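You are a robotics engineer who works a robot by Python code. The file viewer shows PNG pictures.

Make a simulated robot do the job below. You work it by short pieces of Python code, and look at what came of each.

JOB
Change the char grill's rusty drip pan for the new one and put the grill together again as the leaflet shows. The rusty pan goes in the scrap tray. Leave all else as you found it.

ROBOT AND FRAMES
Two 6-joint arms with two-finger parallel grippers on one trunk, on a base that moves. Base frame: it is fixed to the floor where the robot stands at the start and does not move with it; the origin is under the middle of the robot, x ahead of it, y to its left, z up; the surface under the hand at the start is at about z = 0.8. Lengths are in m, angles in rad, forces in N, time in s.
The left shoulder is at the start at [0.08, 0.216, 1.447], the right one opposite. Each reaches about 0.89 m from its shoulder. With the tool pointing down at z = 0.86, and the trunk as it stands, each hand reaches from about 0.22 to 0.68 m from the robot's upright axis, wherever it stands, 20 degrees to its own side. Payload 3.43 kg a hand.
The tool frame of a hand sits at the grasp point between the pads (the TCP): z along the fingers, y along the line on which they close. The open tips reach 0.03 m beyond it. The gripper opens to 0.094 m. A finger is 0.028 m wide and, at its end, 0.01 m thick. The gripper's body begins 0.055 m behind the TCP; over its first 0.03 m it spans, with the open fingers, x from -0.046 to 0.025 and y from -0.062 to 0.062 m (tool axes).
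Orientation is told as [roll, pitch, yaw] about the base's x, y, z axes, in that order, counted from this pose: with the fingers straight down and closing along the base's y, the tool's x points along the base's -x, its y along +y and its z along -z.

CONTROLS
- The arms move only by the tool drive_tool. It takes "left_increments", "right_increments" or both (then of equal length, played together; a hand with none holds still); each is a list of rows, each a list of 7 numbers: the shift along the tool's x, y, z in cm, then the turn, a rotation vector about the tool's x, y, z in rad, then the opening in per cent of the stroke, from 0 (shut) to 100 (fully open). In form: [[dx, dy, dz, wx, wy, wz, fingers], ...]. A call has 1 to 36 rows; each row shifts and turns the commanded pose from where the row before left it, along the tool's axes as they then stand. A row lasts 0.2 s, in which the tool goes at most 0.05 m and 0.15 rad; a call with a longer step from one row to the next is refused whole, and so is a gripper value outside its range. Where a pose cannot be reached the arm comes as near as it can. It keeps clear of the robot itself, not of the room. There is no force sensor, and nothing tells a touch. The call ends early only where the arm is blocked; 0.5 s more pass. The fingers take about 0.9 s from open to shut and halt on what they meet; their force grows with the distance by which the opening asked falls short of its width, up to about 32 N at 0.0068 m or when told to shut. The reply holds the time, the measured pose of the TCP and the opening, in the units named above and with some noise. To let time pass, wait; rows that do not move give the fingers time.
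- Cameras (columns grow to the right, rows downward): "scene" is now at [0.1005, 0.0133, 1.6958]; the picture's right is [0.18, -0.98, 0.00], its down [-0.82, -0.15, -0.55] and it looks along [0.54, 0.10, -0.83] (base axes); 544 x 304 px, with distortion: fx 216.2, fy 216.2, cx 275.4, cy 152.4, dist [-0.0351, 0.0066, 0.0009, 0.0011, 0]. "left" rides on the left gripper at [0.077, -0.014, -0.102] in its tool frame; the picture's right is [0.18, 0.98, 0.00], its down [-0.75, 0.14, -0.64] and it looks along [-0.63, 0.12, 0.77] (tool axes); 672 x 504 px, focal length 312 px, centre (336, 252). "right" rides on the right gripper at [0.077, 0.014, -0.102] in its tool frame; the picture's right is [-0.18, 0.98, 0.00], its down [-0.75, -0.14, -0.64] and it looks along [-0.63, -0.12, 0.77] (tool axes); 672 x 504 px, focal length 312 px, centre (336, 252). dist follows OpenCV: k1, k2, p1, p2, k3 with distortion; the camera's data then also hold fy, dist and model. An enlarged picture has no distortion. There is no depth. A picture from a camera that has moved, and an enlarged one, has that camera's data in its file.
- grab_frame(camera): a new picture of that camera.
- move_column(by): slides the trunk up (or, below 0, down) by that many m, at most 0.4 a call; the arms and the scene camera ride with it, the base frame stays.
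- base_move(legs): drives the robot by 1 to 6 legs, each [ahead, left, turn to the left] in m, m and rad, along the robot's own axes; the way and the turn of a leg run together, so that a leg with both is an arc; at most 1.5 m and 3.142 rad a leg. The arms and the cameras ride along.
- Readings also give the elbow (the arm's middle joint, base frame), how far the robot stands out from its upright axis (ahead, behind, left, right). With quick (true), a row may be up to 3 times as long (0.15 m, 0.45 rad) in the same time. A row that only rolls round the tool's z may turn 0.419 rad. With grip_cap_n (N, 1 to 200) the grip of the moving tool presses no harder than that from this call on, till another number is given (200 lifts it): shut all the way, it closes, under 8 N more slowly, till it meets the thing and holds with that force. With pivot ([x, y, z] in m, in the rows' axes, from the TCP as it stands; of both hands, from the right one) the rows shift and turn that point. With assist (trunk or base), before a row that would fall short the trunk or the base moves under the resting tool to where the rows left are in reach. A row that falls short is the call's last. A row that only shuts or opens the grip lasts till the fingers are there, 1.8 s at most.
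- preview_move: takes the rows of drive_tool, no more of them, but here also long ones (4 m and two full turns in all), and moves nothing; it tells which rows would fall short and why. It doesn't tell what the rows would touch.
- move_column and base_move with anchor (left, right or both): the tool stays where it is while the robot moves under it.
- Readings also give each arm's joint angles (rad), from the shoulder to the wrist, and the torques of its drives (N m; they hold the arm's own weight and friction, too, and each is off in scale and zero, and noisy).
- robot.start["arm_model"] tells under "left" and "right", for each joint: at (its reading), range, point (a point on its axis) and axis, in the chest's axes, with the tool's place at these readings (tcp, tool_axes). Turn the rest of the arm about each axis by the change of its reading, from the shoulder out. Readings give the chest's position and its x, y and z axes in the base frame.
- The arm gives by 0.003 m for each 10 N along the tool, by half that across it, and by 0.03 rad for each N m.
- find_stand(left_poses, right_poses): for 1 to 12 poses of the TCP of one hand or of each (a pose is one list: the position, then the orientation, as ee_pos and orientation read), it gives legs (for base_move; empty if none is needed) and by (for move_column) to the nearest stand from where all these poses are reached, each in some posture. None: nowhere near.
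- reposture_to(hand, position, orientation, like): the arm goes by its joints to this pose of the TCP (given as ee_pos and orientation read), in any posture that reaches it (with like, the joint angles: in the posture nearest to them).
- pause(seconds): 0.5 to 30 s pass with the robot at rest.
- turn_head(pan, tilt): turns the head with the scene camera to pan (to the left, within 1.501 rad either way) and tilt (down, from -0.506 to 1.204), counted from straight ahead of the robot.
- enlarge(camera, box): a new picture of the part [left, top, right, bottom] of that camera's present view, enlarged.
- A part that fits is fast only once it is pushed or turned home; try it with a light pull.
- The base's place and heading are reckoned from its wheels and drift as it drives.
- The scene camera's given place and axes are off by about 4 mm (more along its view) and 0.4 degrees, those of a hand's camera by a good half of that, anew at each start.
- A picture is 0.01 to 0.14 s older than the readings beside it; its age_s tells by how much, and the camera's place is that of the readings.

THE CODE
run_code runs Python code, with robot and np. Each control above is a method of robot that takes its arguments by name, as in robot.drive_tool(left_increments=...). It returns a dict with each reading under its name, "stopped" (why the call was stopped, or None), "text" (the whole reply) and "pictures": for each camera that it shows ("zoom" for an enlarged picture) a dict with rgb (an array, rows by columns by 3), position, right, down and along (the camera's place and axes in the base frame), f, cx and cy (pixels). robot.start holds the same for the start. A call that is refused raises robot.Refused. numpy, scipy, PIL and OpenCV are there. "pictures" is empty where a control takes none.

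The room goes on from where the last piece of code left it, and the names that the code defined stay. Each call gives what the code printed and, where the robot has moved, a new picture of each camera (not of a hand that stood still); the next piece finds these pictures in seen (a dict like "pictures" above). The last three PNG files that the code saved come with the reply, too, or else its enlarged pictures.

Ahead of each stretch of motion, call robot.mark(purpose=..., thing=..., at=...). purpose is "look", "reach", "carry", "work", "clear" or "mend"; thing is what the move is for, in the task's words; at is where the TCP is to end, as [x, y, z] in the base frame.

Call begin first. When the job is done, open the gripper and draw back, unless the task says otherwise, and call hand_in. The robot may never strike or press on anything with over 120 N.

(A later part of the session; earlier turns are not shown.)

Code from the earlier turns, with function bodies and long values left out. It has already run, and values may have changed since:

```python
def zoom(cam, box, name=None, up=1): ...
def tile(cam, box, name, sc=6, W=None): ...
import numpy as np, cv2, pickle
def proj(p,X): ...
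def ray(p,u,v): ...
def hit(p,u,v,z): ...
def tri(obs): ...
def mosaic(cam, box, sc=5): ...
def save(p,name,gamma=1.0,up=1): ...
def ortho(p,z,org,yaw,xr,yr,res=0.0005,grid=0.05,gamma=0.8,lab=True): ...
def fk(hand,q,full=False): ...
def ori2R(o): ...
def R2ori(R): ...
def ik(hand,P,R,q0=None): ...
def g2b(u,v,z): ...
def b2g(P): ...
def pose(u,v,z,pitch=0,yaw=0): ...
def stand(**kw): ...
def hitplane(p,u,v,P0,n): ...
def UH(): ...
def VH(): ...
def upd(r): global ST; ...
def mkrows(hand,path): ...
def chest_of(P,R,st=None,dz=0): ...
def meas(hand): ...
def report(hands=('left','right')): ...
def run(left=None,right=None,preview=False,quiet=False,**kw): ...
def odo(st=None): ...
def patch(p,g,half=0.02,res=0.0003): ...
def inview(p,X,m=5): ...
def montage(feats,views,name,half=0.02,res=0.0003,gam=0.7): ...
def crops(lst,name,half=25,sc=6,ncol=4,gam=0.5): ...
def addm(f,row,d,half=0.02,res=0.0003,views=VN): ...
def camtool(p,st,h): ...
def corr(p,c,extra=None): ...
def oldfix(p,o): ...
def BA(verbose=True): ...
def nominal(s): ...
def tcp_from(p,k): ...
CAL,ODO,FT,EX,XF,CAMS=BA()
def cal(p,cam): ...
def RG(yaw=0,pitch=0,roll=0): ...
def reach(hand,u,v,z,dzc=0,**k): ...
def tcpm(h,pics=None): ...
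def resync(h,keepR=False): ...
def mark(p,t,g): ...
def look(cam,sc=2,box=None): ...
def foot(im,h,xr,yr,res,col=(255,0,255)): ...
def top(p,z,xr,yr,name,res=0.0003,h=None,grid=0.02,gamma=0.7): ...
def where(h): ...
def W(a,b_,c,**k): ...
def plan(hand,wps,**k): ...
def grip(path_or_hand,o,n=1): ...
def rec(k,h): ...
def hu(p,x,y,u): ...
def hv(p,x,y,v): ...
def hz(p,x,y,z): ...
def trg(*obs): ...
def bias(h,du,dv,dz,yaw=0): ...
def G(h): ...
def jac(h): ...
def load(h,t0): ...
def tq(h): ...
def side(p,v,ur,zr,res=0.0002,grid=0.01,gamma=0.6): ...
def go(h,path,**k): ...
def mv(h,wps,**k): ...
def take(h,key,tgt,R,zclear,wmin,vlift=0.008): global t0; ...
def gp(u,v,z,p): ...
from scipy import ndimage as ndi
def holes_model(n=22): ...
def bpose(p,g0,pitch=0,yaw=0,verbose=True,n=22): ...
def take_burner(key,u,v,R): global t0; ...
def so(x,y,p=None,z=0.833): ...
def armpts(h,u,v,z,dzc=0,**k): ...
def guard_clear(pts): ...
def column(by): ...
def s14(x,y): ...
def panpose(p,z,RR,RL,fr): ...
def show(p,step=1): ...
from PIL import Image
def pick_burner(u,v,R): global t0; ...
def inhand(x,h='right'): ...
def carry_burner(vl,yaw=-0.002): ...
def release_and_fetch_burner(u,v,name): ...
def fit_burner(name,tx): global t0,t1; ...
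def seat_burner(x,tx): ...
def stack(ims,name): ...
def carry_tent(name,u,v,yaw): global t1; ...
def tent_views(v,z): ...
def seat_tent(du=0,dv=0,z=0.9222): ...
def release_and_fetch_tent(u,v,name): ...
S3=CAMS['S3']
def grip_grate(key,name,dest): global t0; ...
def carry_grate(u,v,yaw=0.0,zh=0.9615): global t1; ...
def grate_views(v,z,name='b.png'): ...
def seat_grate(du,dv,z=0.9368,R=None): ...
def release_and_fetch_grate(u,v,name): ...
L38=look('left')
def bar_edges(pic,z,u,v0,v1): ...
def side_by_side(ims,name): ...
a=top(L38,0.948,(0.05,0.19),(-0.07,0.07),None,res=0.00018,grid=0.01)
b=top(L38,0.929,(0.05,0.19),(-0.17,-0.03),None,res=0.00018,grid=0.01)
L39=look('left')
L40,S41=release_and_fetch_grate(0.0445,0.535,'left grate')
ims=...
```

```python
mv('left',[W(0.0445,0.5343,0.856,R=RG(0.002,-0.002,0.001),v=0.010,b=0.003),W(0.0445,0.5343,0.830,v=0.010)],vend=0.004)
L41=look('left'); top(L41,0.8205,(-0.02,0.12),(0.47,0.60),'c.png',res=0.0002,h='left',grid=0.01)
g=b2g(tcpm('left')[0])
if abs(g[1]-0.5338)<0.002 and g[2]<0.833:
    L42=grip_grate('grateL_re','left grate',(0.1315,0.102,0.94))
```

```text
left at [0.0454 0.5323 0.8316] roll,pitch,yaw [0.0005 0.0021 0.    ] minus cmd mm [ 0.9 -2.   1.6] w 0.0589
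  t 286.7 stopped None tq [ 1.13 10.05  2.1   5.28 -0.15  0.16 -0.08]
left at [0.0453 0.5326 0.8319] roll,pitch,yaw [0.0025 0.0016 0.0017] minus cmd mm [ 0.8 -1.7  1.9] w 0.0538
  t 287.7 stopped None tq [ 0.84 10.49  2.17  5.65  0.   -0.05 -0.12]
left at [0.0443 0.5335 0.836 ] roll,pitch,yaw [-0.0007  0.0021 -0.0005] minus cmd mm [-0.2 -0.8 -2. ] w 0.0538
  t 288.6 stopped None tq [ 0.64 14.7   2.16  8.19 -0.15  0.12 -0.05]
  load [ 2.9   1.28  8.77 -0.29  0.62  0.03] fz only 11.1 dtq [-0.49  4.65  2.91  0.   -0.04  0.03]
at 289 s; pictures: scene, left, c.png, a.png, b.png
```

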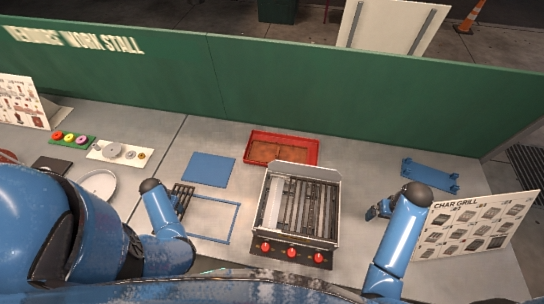

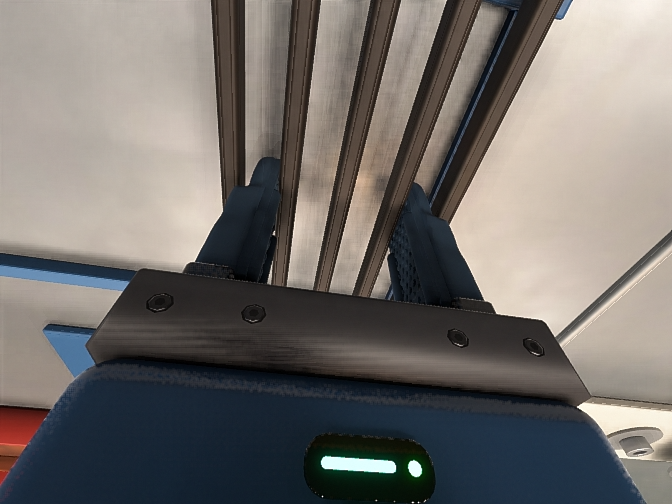

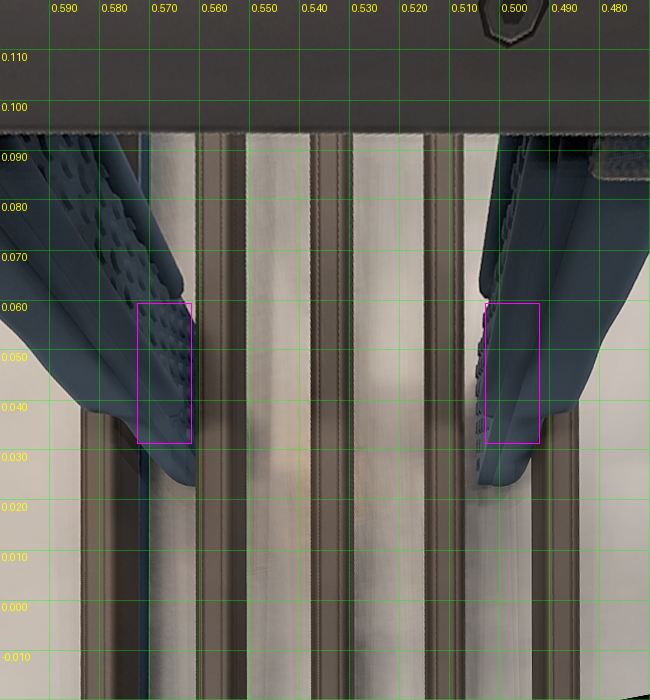

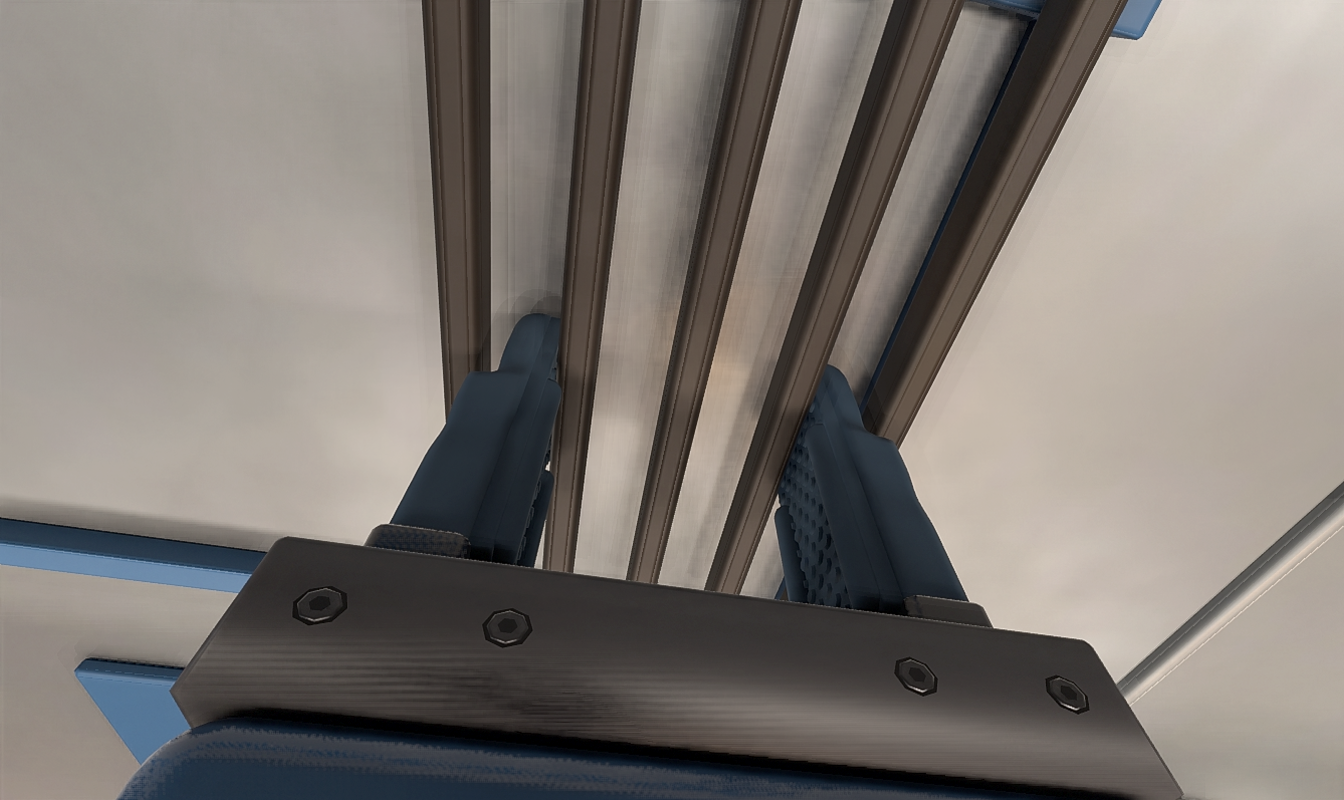

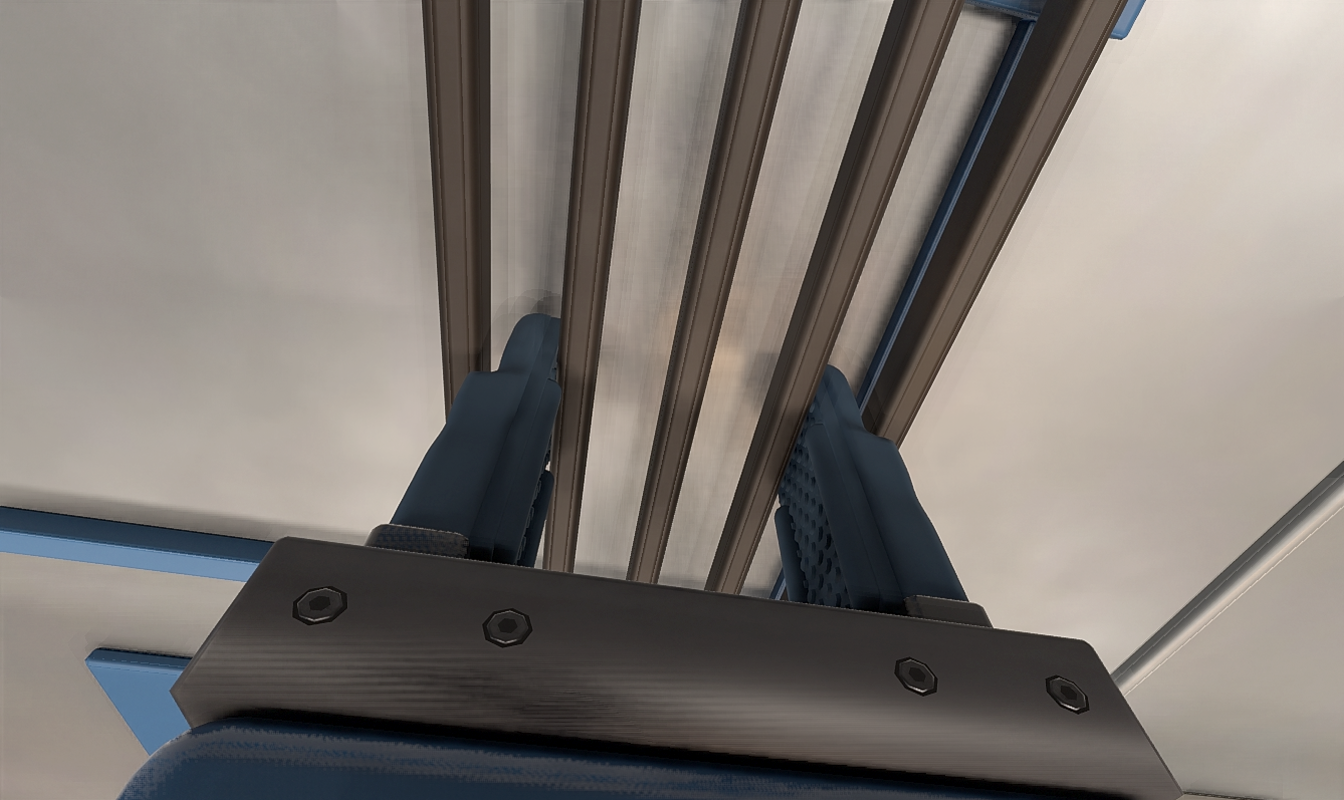

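```python
g=G('left'); u,v=0.1328,0.1025
p=plan('left',[W(g[0],g[1],g[2]+0.018,v=0.007,b=0),W(g[0],g[1],g[2]+0.05,v=0.016,b=0.022),W(0.07,0.31,0.988,v=0.03,b=0.045),W(u-0.007,v+0.012,0.988,R=RG(0.001,0,0),v=0.03,b=0.012),W(u,v,0.976,v=0.011,b=0.006),W(u,v,0.9625,v=0.007)],acc=0.005,vend=0.003)
r=run(left=p,preview=True)
if 'every row' in r['text']:
    go('left',p); t1=tq('left')
    L43=look('left'); save(L43,'a.png',0.8); S42=grate_views(0.095,0.951)
    a=top(L43,0.951,(0.05,0.19),(0.035,0.175),None,res=0.00018,grid=0.01)
    b=top(L43,0.929,(0.05,0.19),(-0.03,0.11),None,res=0.00018,grid=0.01); side_by_side([a,b],'c.png')
```

```text
26 rows: every row is in reach
left at [0.1326 0.1019 0.9633] roll,pitch,yaw [0.002  0.0018 0.0006] minus cmd mm [-0.2 -0.6  0.8] w 0.0538
  t 294.6 stopped None tq [ 0.56 12.44  2.06  9.16 -0.12  0.08 -0.02]
at 295 s; pictures: scene, left, a.png, b.png, c.png
```

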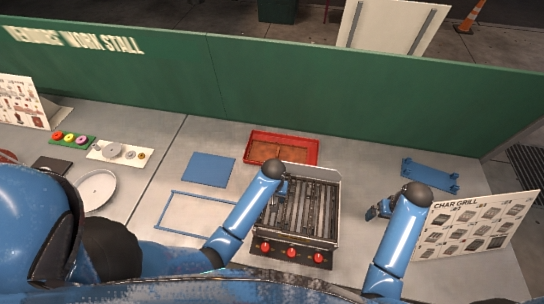

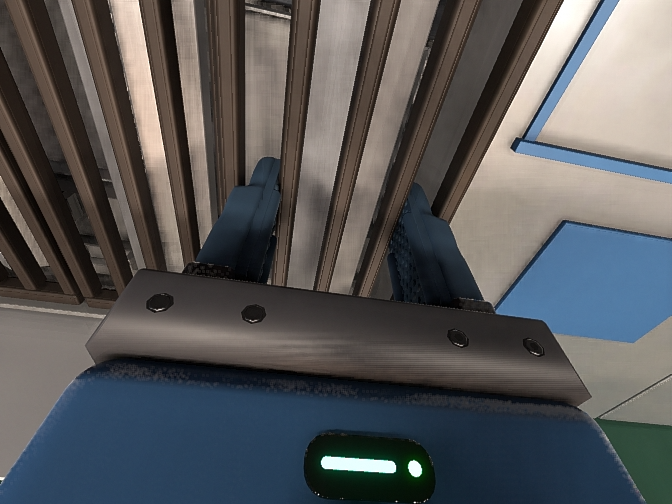

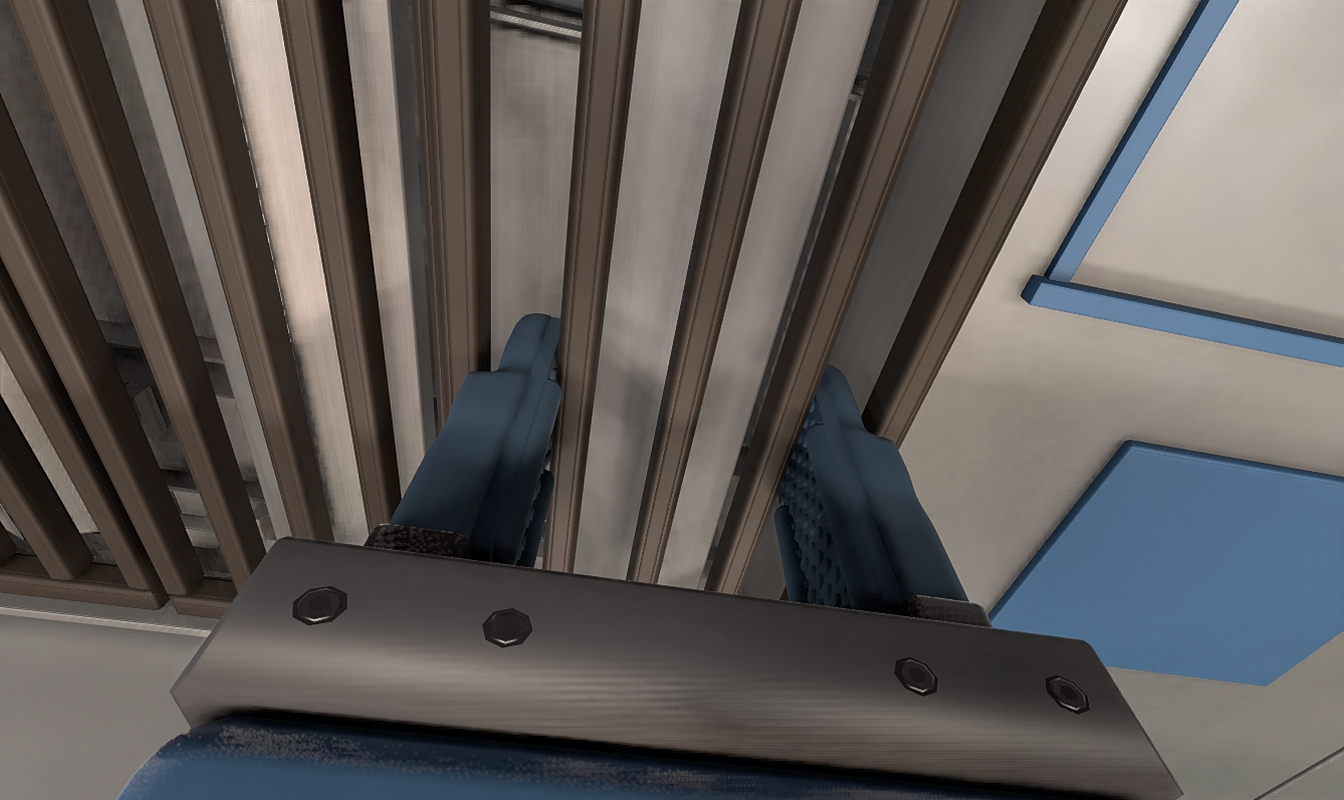

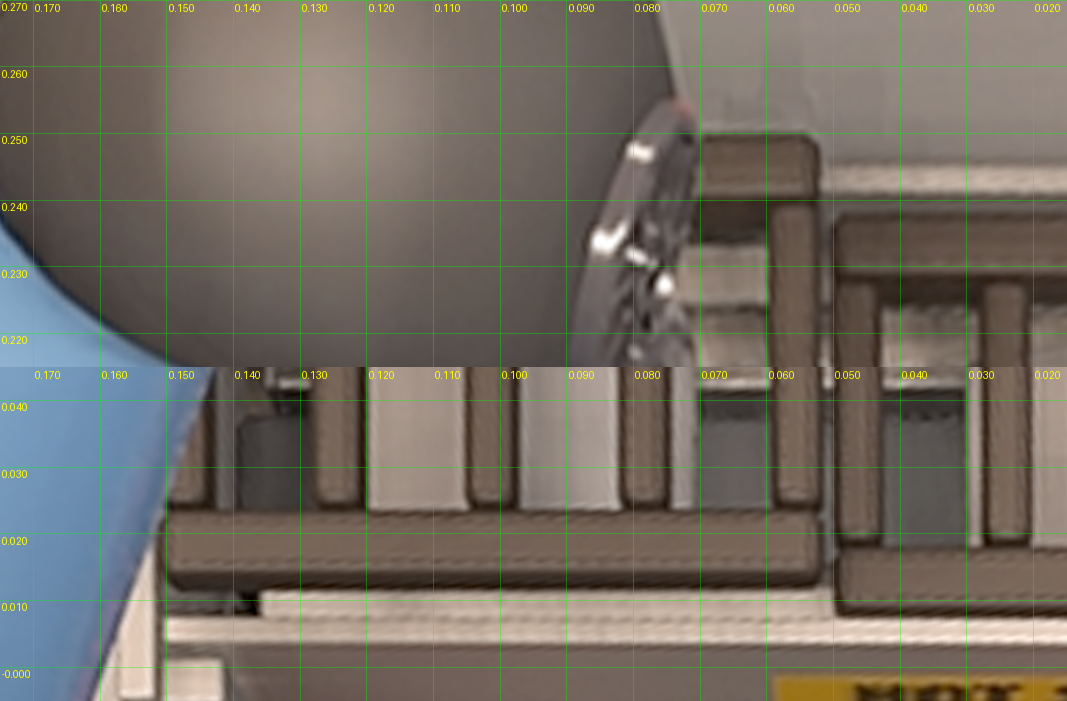

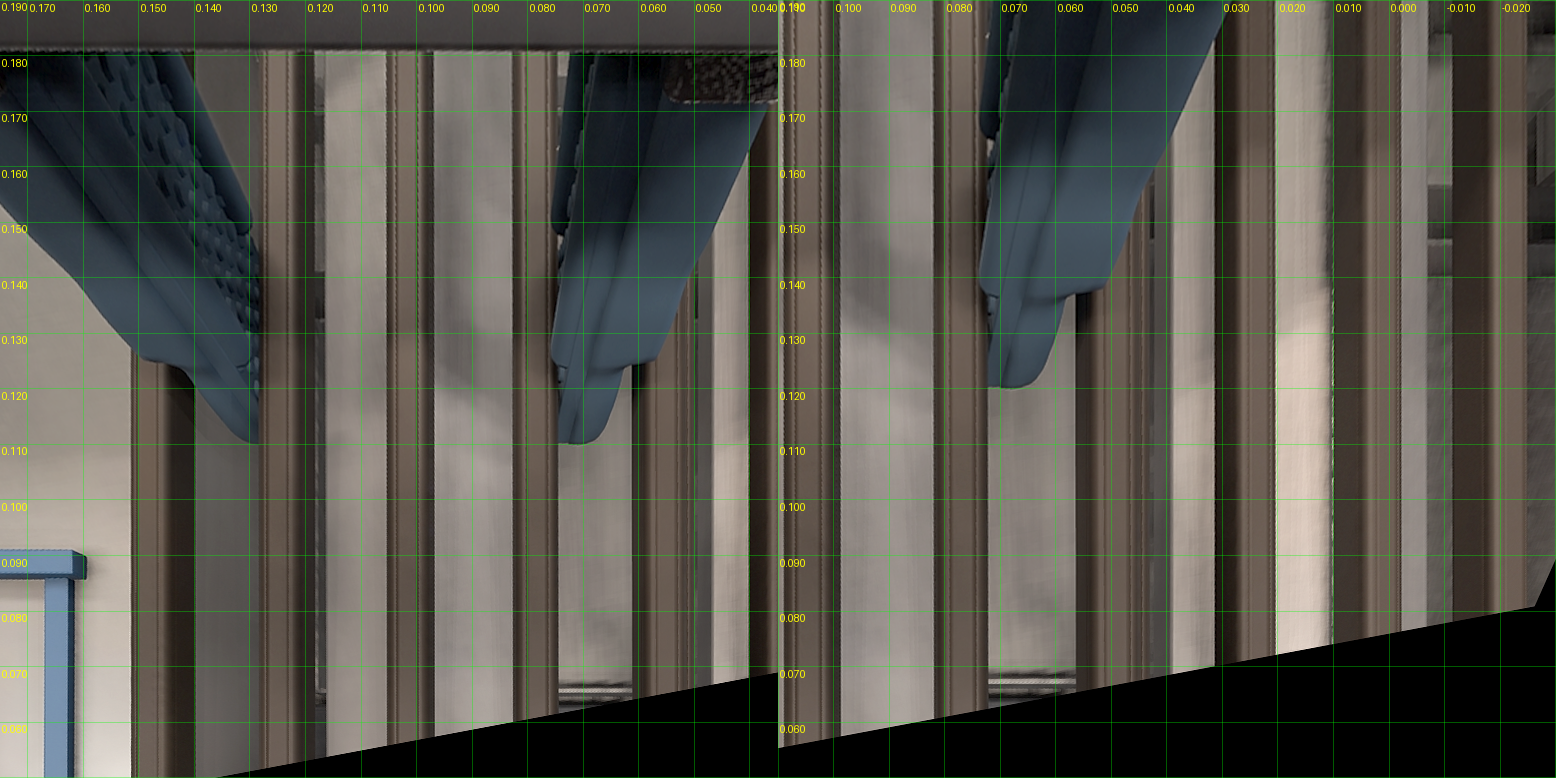

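```python
seat_grate(-0.0008,0.0004,z=0.9375)
L44=look('left'); save(L44,'a.png',0.8); S43=grate_views(0.095,0.929)
```

```text
left at [0.1298 0.101  0.9405] roll,pitch,yaw [ 0.0009  0.0016 -0.0002] minus cmd mm [-2.2 -1.9  3. ] w 0.0538
  t 296.0 stopped None tq [ 1.41 11.46  2.26  7.16 -0.24 -0.23 -0.02]
  load [ 4.1   0.82 -5.2   0.06  1.08  0.  ] fz only -4.2 dtq [ 0.85 -0.98 -2.   -0.12 -0.31  0.  ]
at 296 s; pictures: scene, left, a.png, b.png
```

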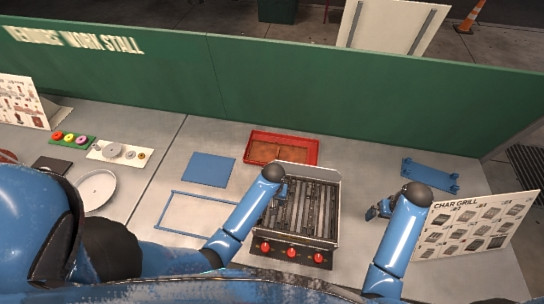

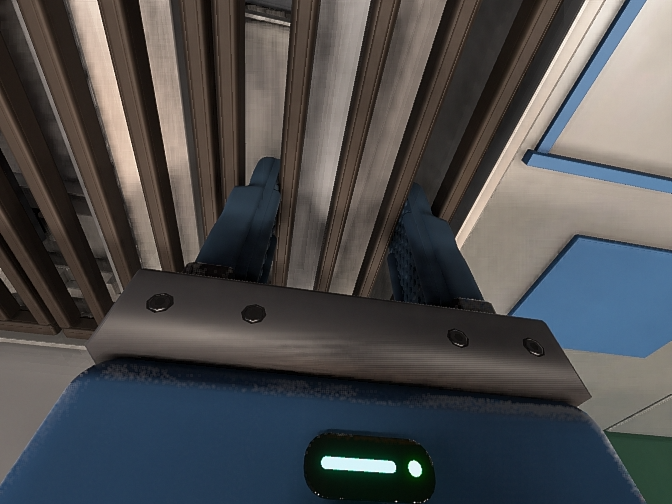

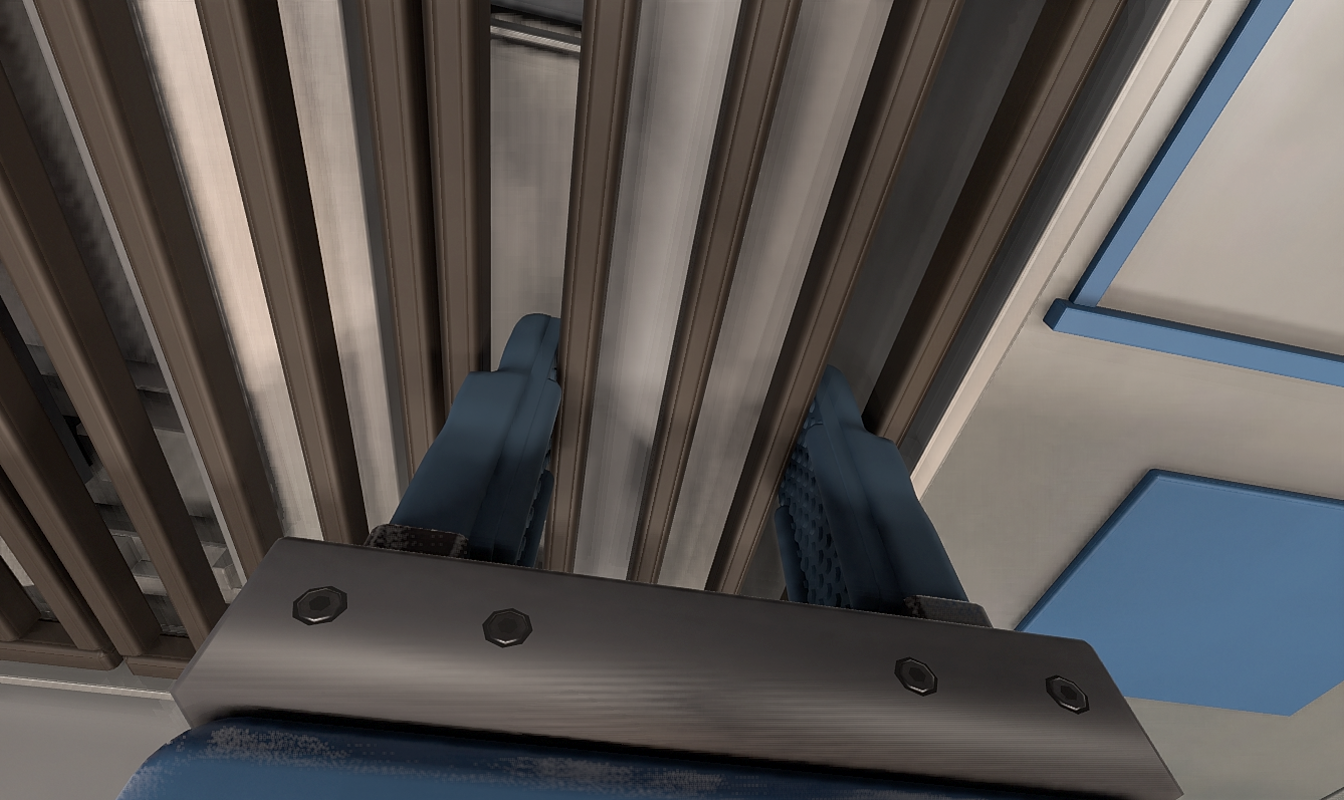

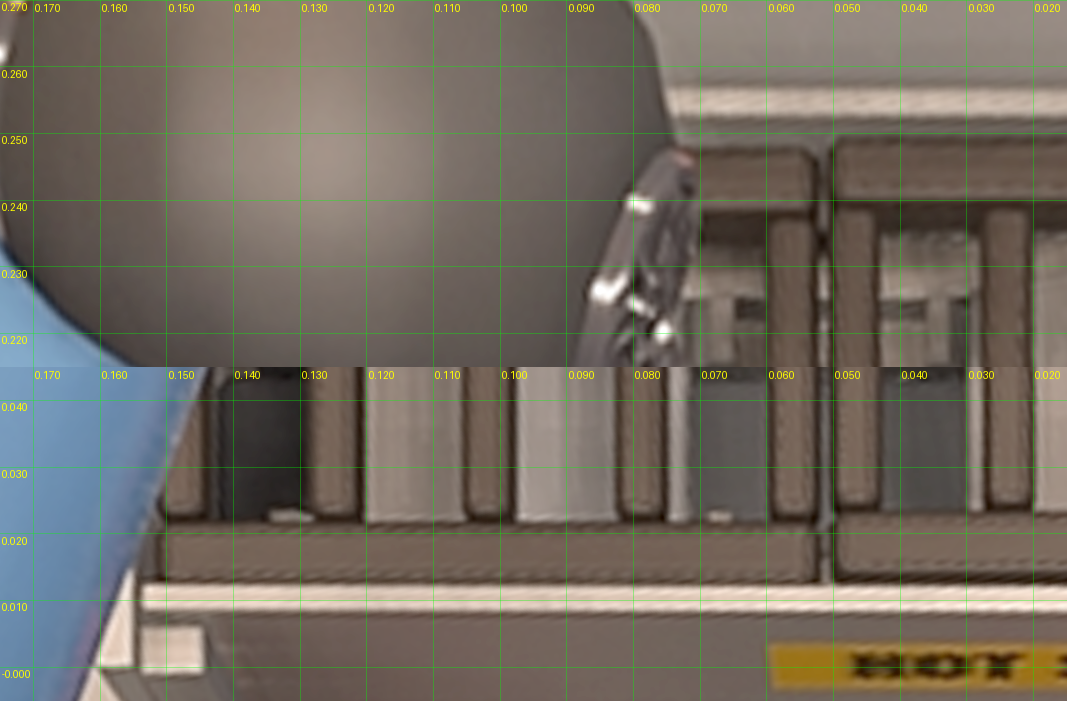

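```python
g=G('left')
mark('clear','left grate',(0.12,0.33,1.005))
go('left',grip('left',62.5,1))
p=plan('left',[W(g[0],g[1],0.968,v=0.012,b=0.004),W(g[0]-0.002,g[1]+0.003,1.0,b=0.015),W(0.12,0.33,1.005,o=100)])
r=run(left=p,preview=True)
if 'every row' in r['text']: go('left',p)
S44=look('scene'); save(S44,'a.png',0.8)
ims=[top(s,0.929,(-0.06,0.29),(-0.18,0.18),None,res=0.00045,grid=0.05) for s in (S3,S44)]
side_by_side(ims,'b.png')
ims=[top(s,0.929,ur,(-0.17,0.17),None,res=0.00022,grid=0.01) for s,ur in((S3,(0.22,0.27)),(S44,(0.22,0.27)),(S3,(-0.005,0.04)),(S44,(-0.005,0.04)))]
stack(ims,'c.png')
```

```text
left at [0.1308 0.1024 0.9389] roll,pitch,yaw [0.0018 0.0019 0.0014] minus cmd mm [-1.2 -0.5  1.4] w 0.0584
  t 296.8 stopped None tq [ 0.61  8.43  2.07  6.2  -0.11  0.15 -0.01]
10 rows: every row is in reach
left at [0.1189 0.3294 1.0062] roll,pitch,yaw [ 0.0012 -0.0004  0.0005] minus cmd mm [-1.1 -0.6  1.2] w 0.0938
  t 299.7 stopped None tq [ 0.48  7.65  2.13  6.16 -0.14  0.08 -0.01]
at 300 s; pictures: scene, left, a.png, b.png, c.png
```

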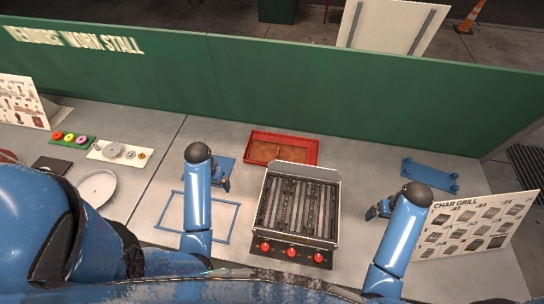

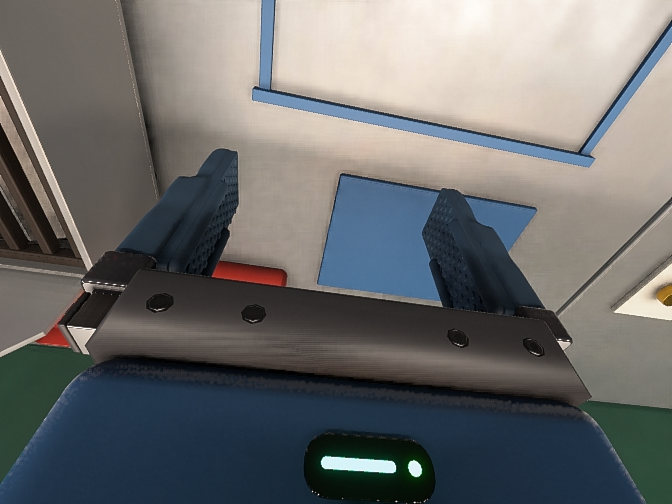

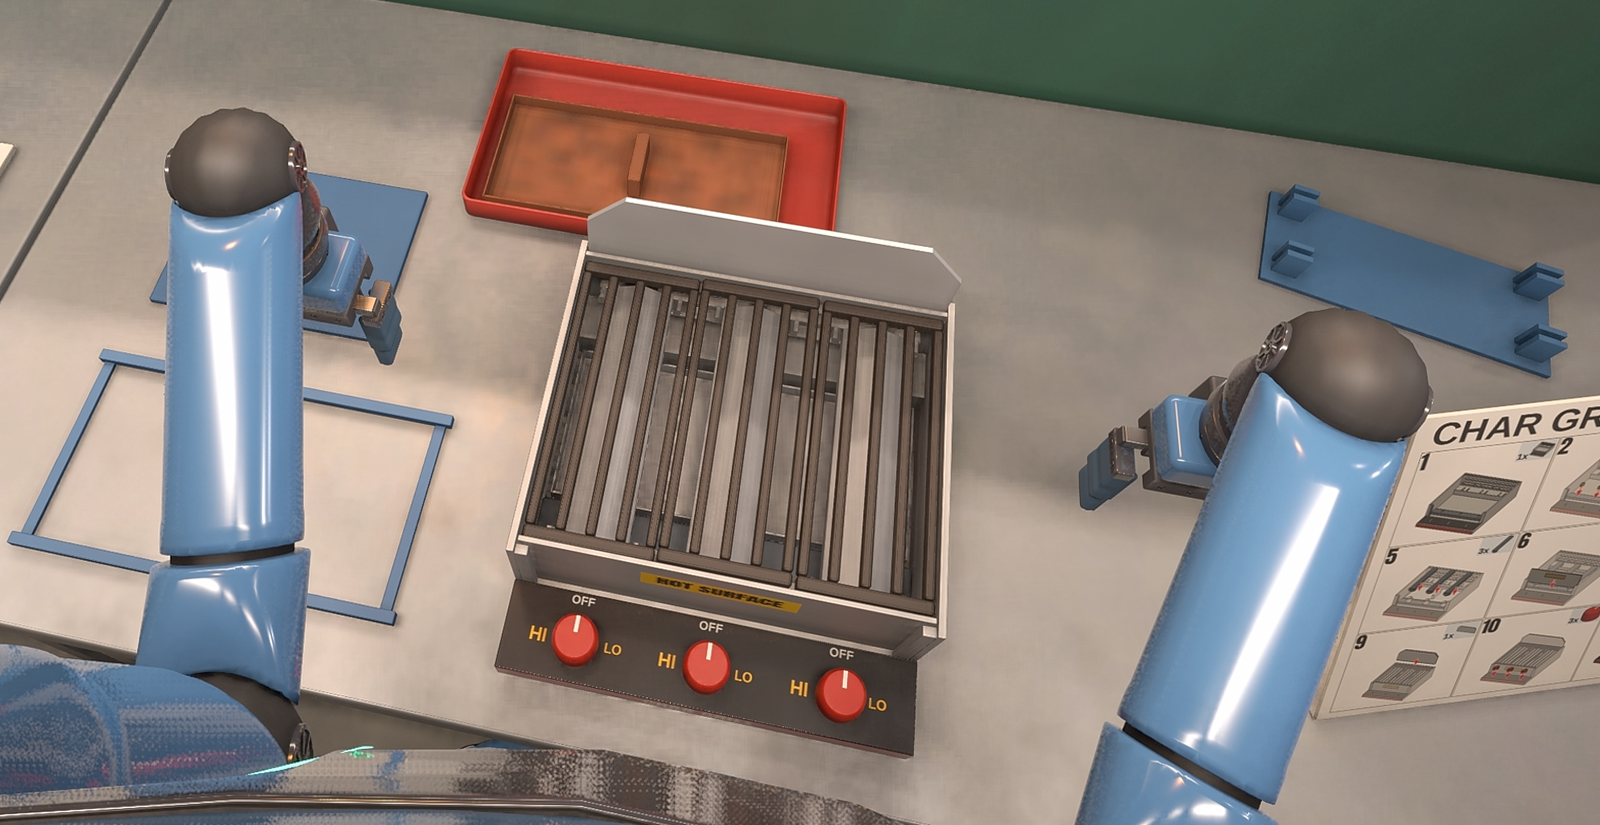

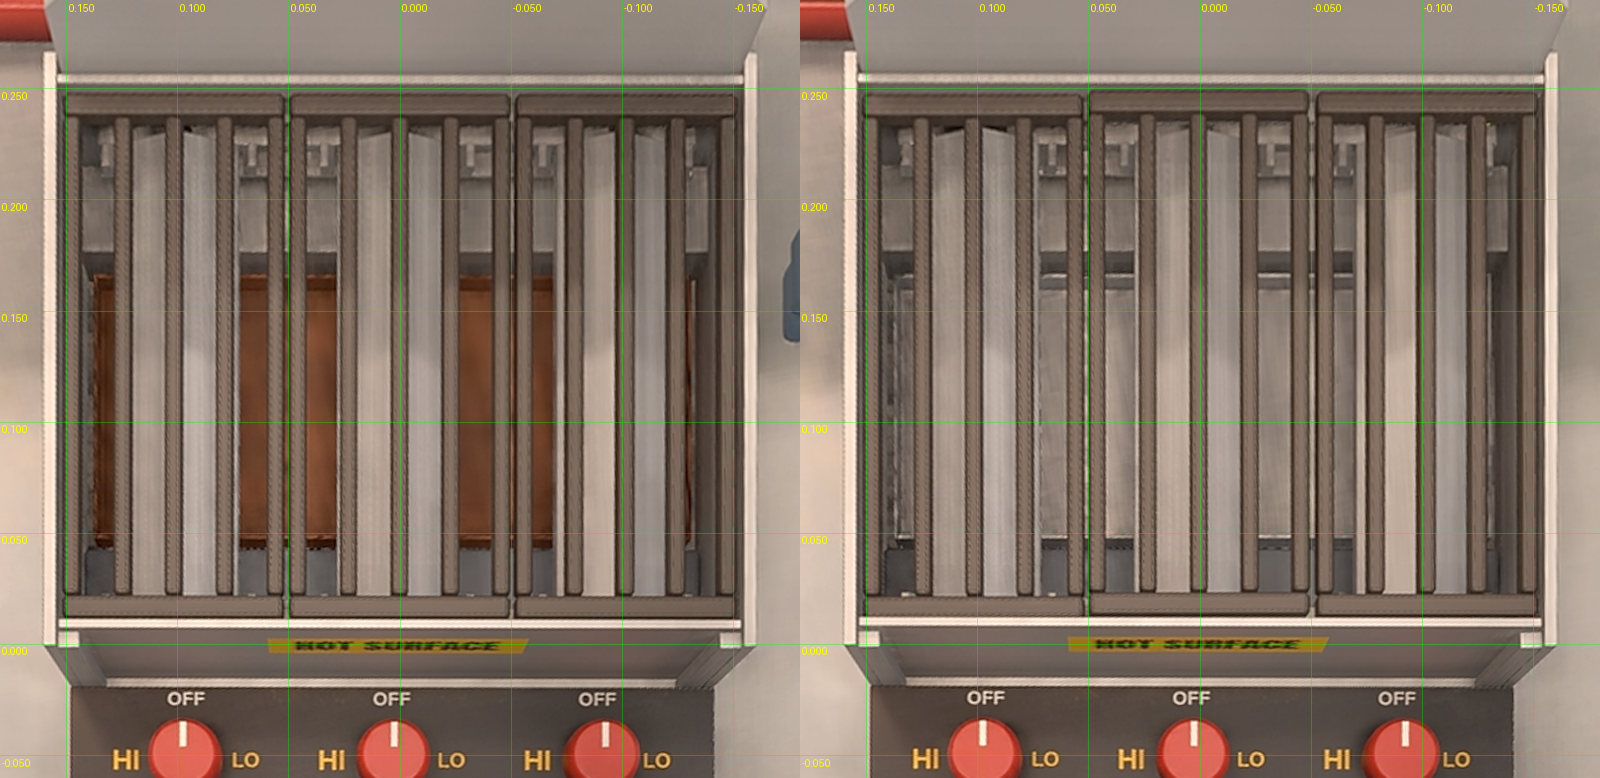

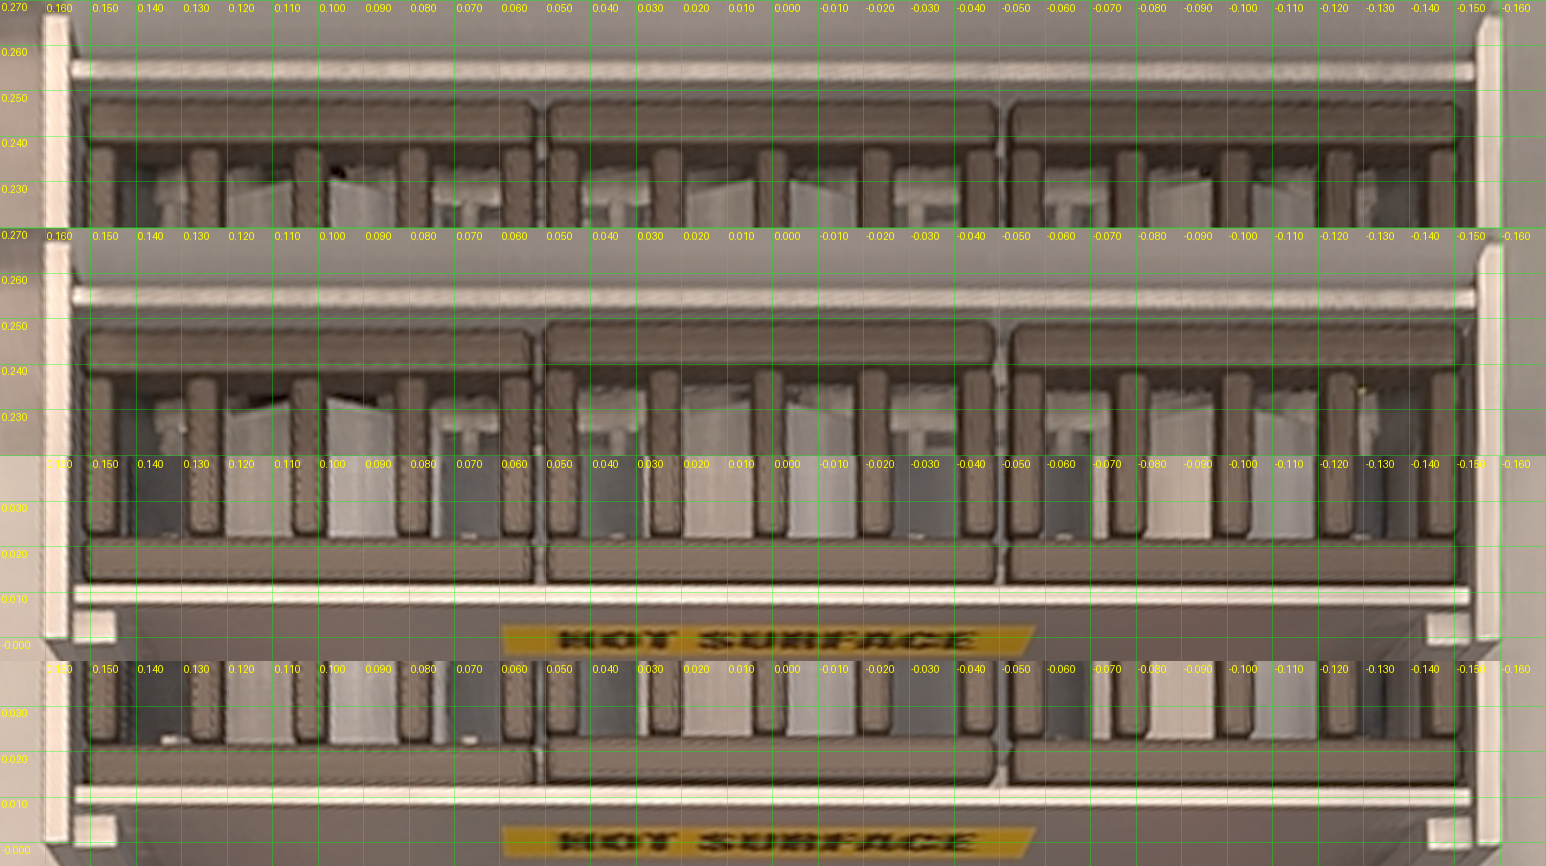

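```python
print({k:(v['rgb'].shape,np.round(v['position'],3)) for k,v in CAMS.items() if isinstance(v,dict) and 'rgb' in v})
full=look('scene',box=[0,60,544,304])
save(full,'a.png',0.8)
first=robot.start['pictures']['scene']
ims=[top(s,0.801,(-0.2,0.65),(-0.85,1.15),None,res=0.00125,grid=0.1) for s in (S3,full)]
stack(ims,'b.png')
save(first,'c.png',0.8,2)
```

```text
{'L0': ((800, 1344, 3), array([0.485, 0.297, 1.126])), 'L1': ((800, 1344, 3), array([0.485, 0.297, 1.181])), 'L2': ((800, 1344, 3), array([0.327, 0.255, 1.125])), 'L3': ((800, 1344, 3), array([0.611, 0.394, 1.125])), 'R0': ((880, 1344, 3), array([ 0.524, -0.088,  1.099])), 'R1': ((880, 1344, 3), array([ 0.525, -0.089,  1.153])), 'R2': ((880, 1344, 3), array([ 0.338, -0.206,  1.119])), 'R3': ((880, 1344, 3), array([ 0.473, -0.045,  1.119])), 'S0': ((800, 1600, 3), array([0.104, 0.013, 1.699])), 'S1': ((1050, 1950, 3), array([0.105, 0.013, 1.752])), 'S2': ((1050, 1950, 3), array([0.104, 0.012, 1.752])), 'S3': ((825, 1600, 3), array([0.32 , 0.235, 1.753]))}
at 300 s; pictures: b.png, c.png
```

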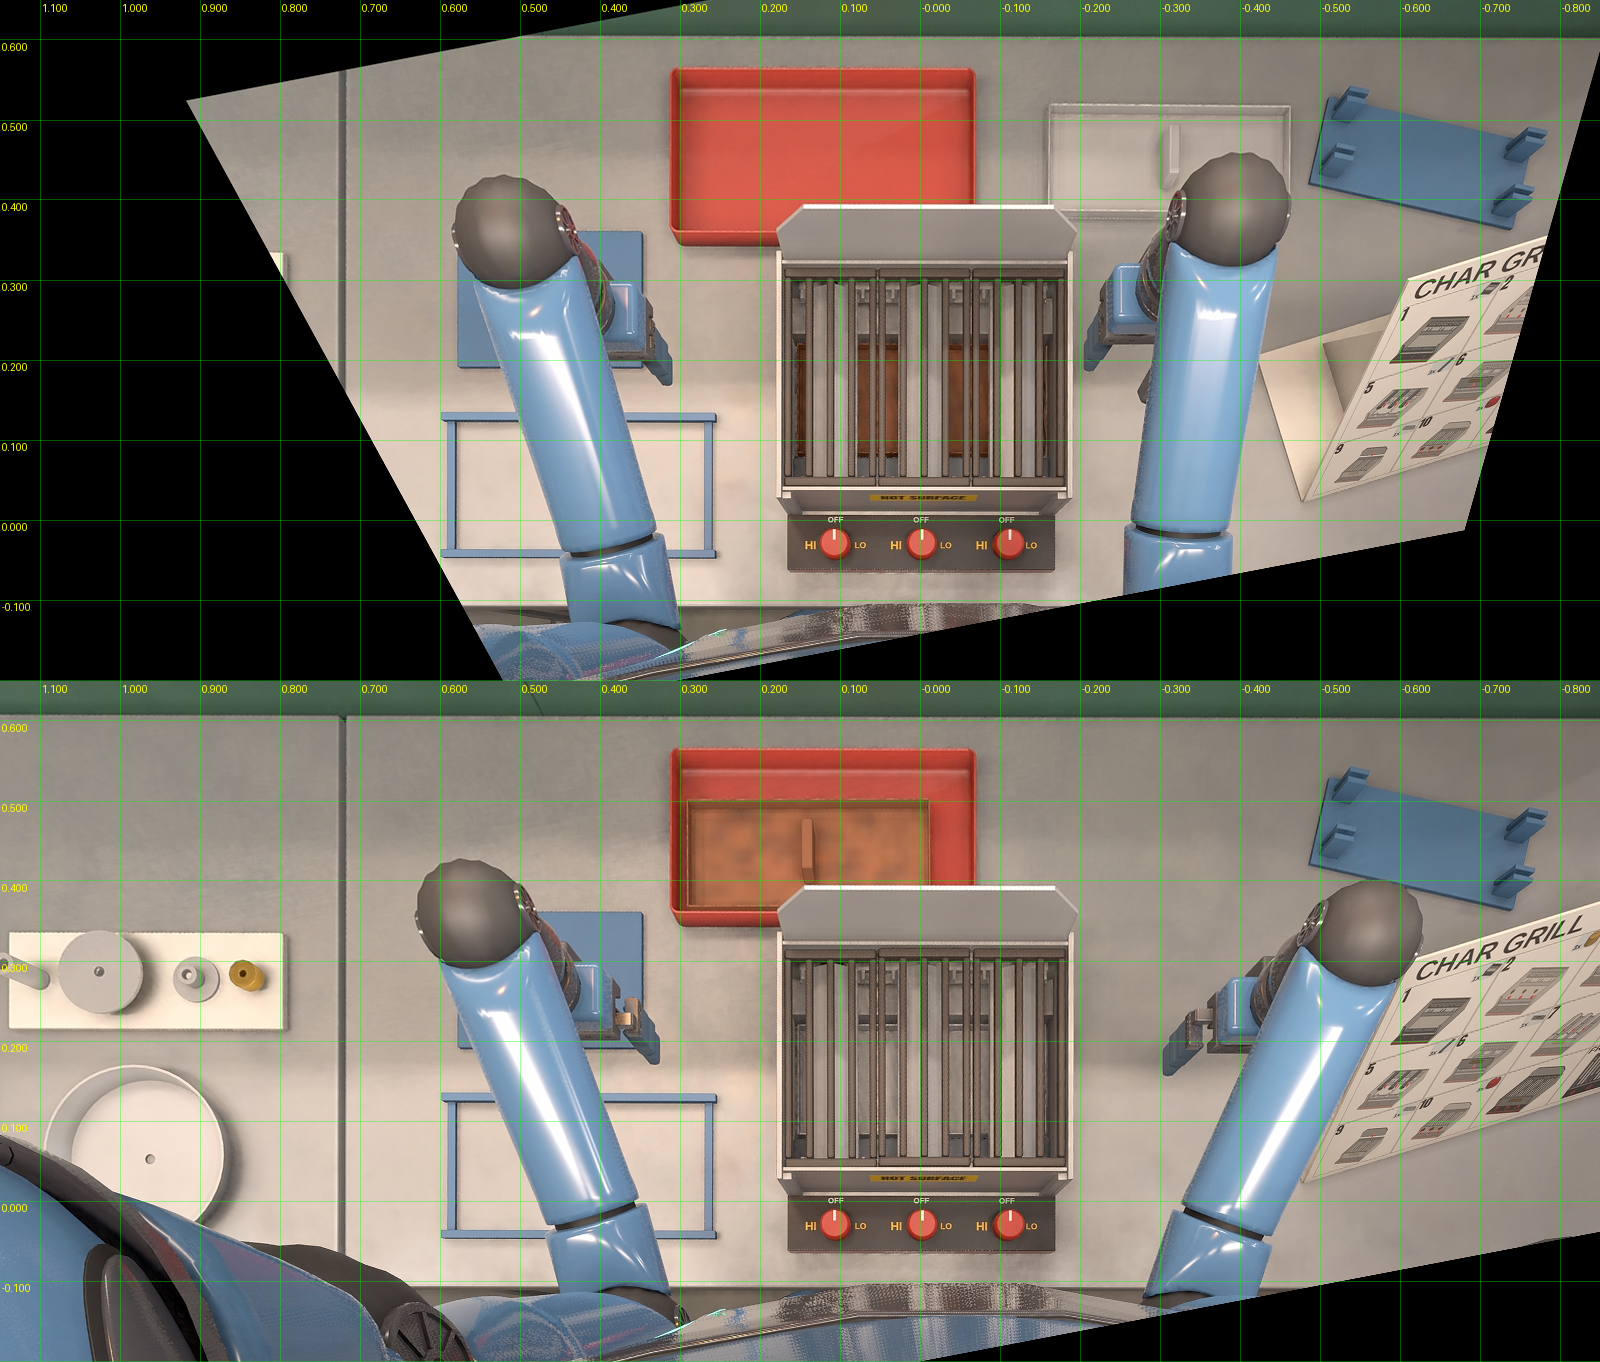

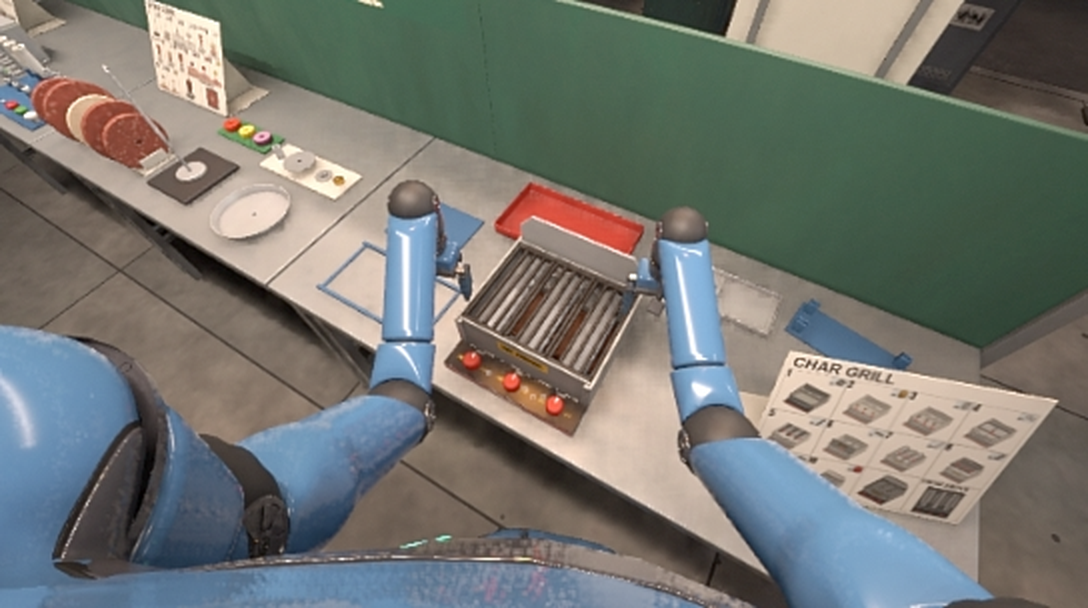

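Request:
hand_in()

```text
Handed in.
```

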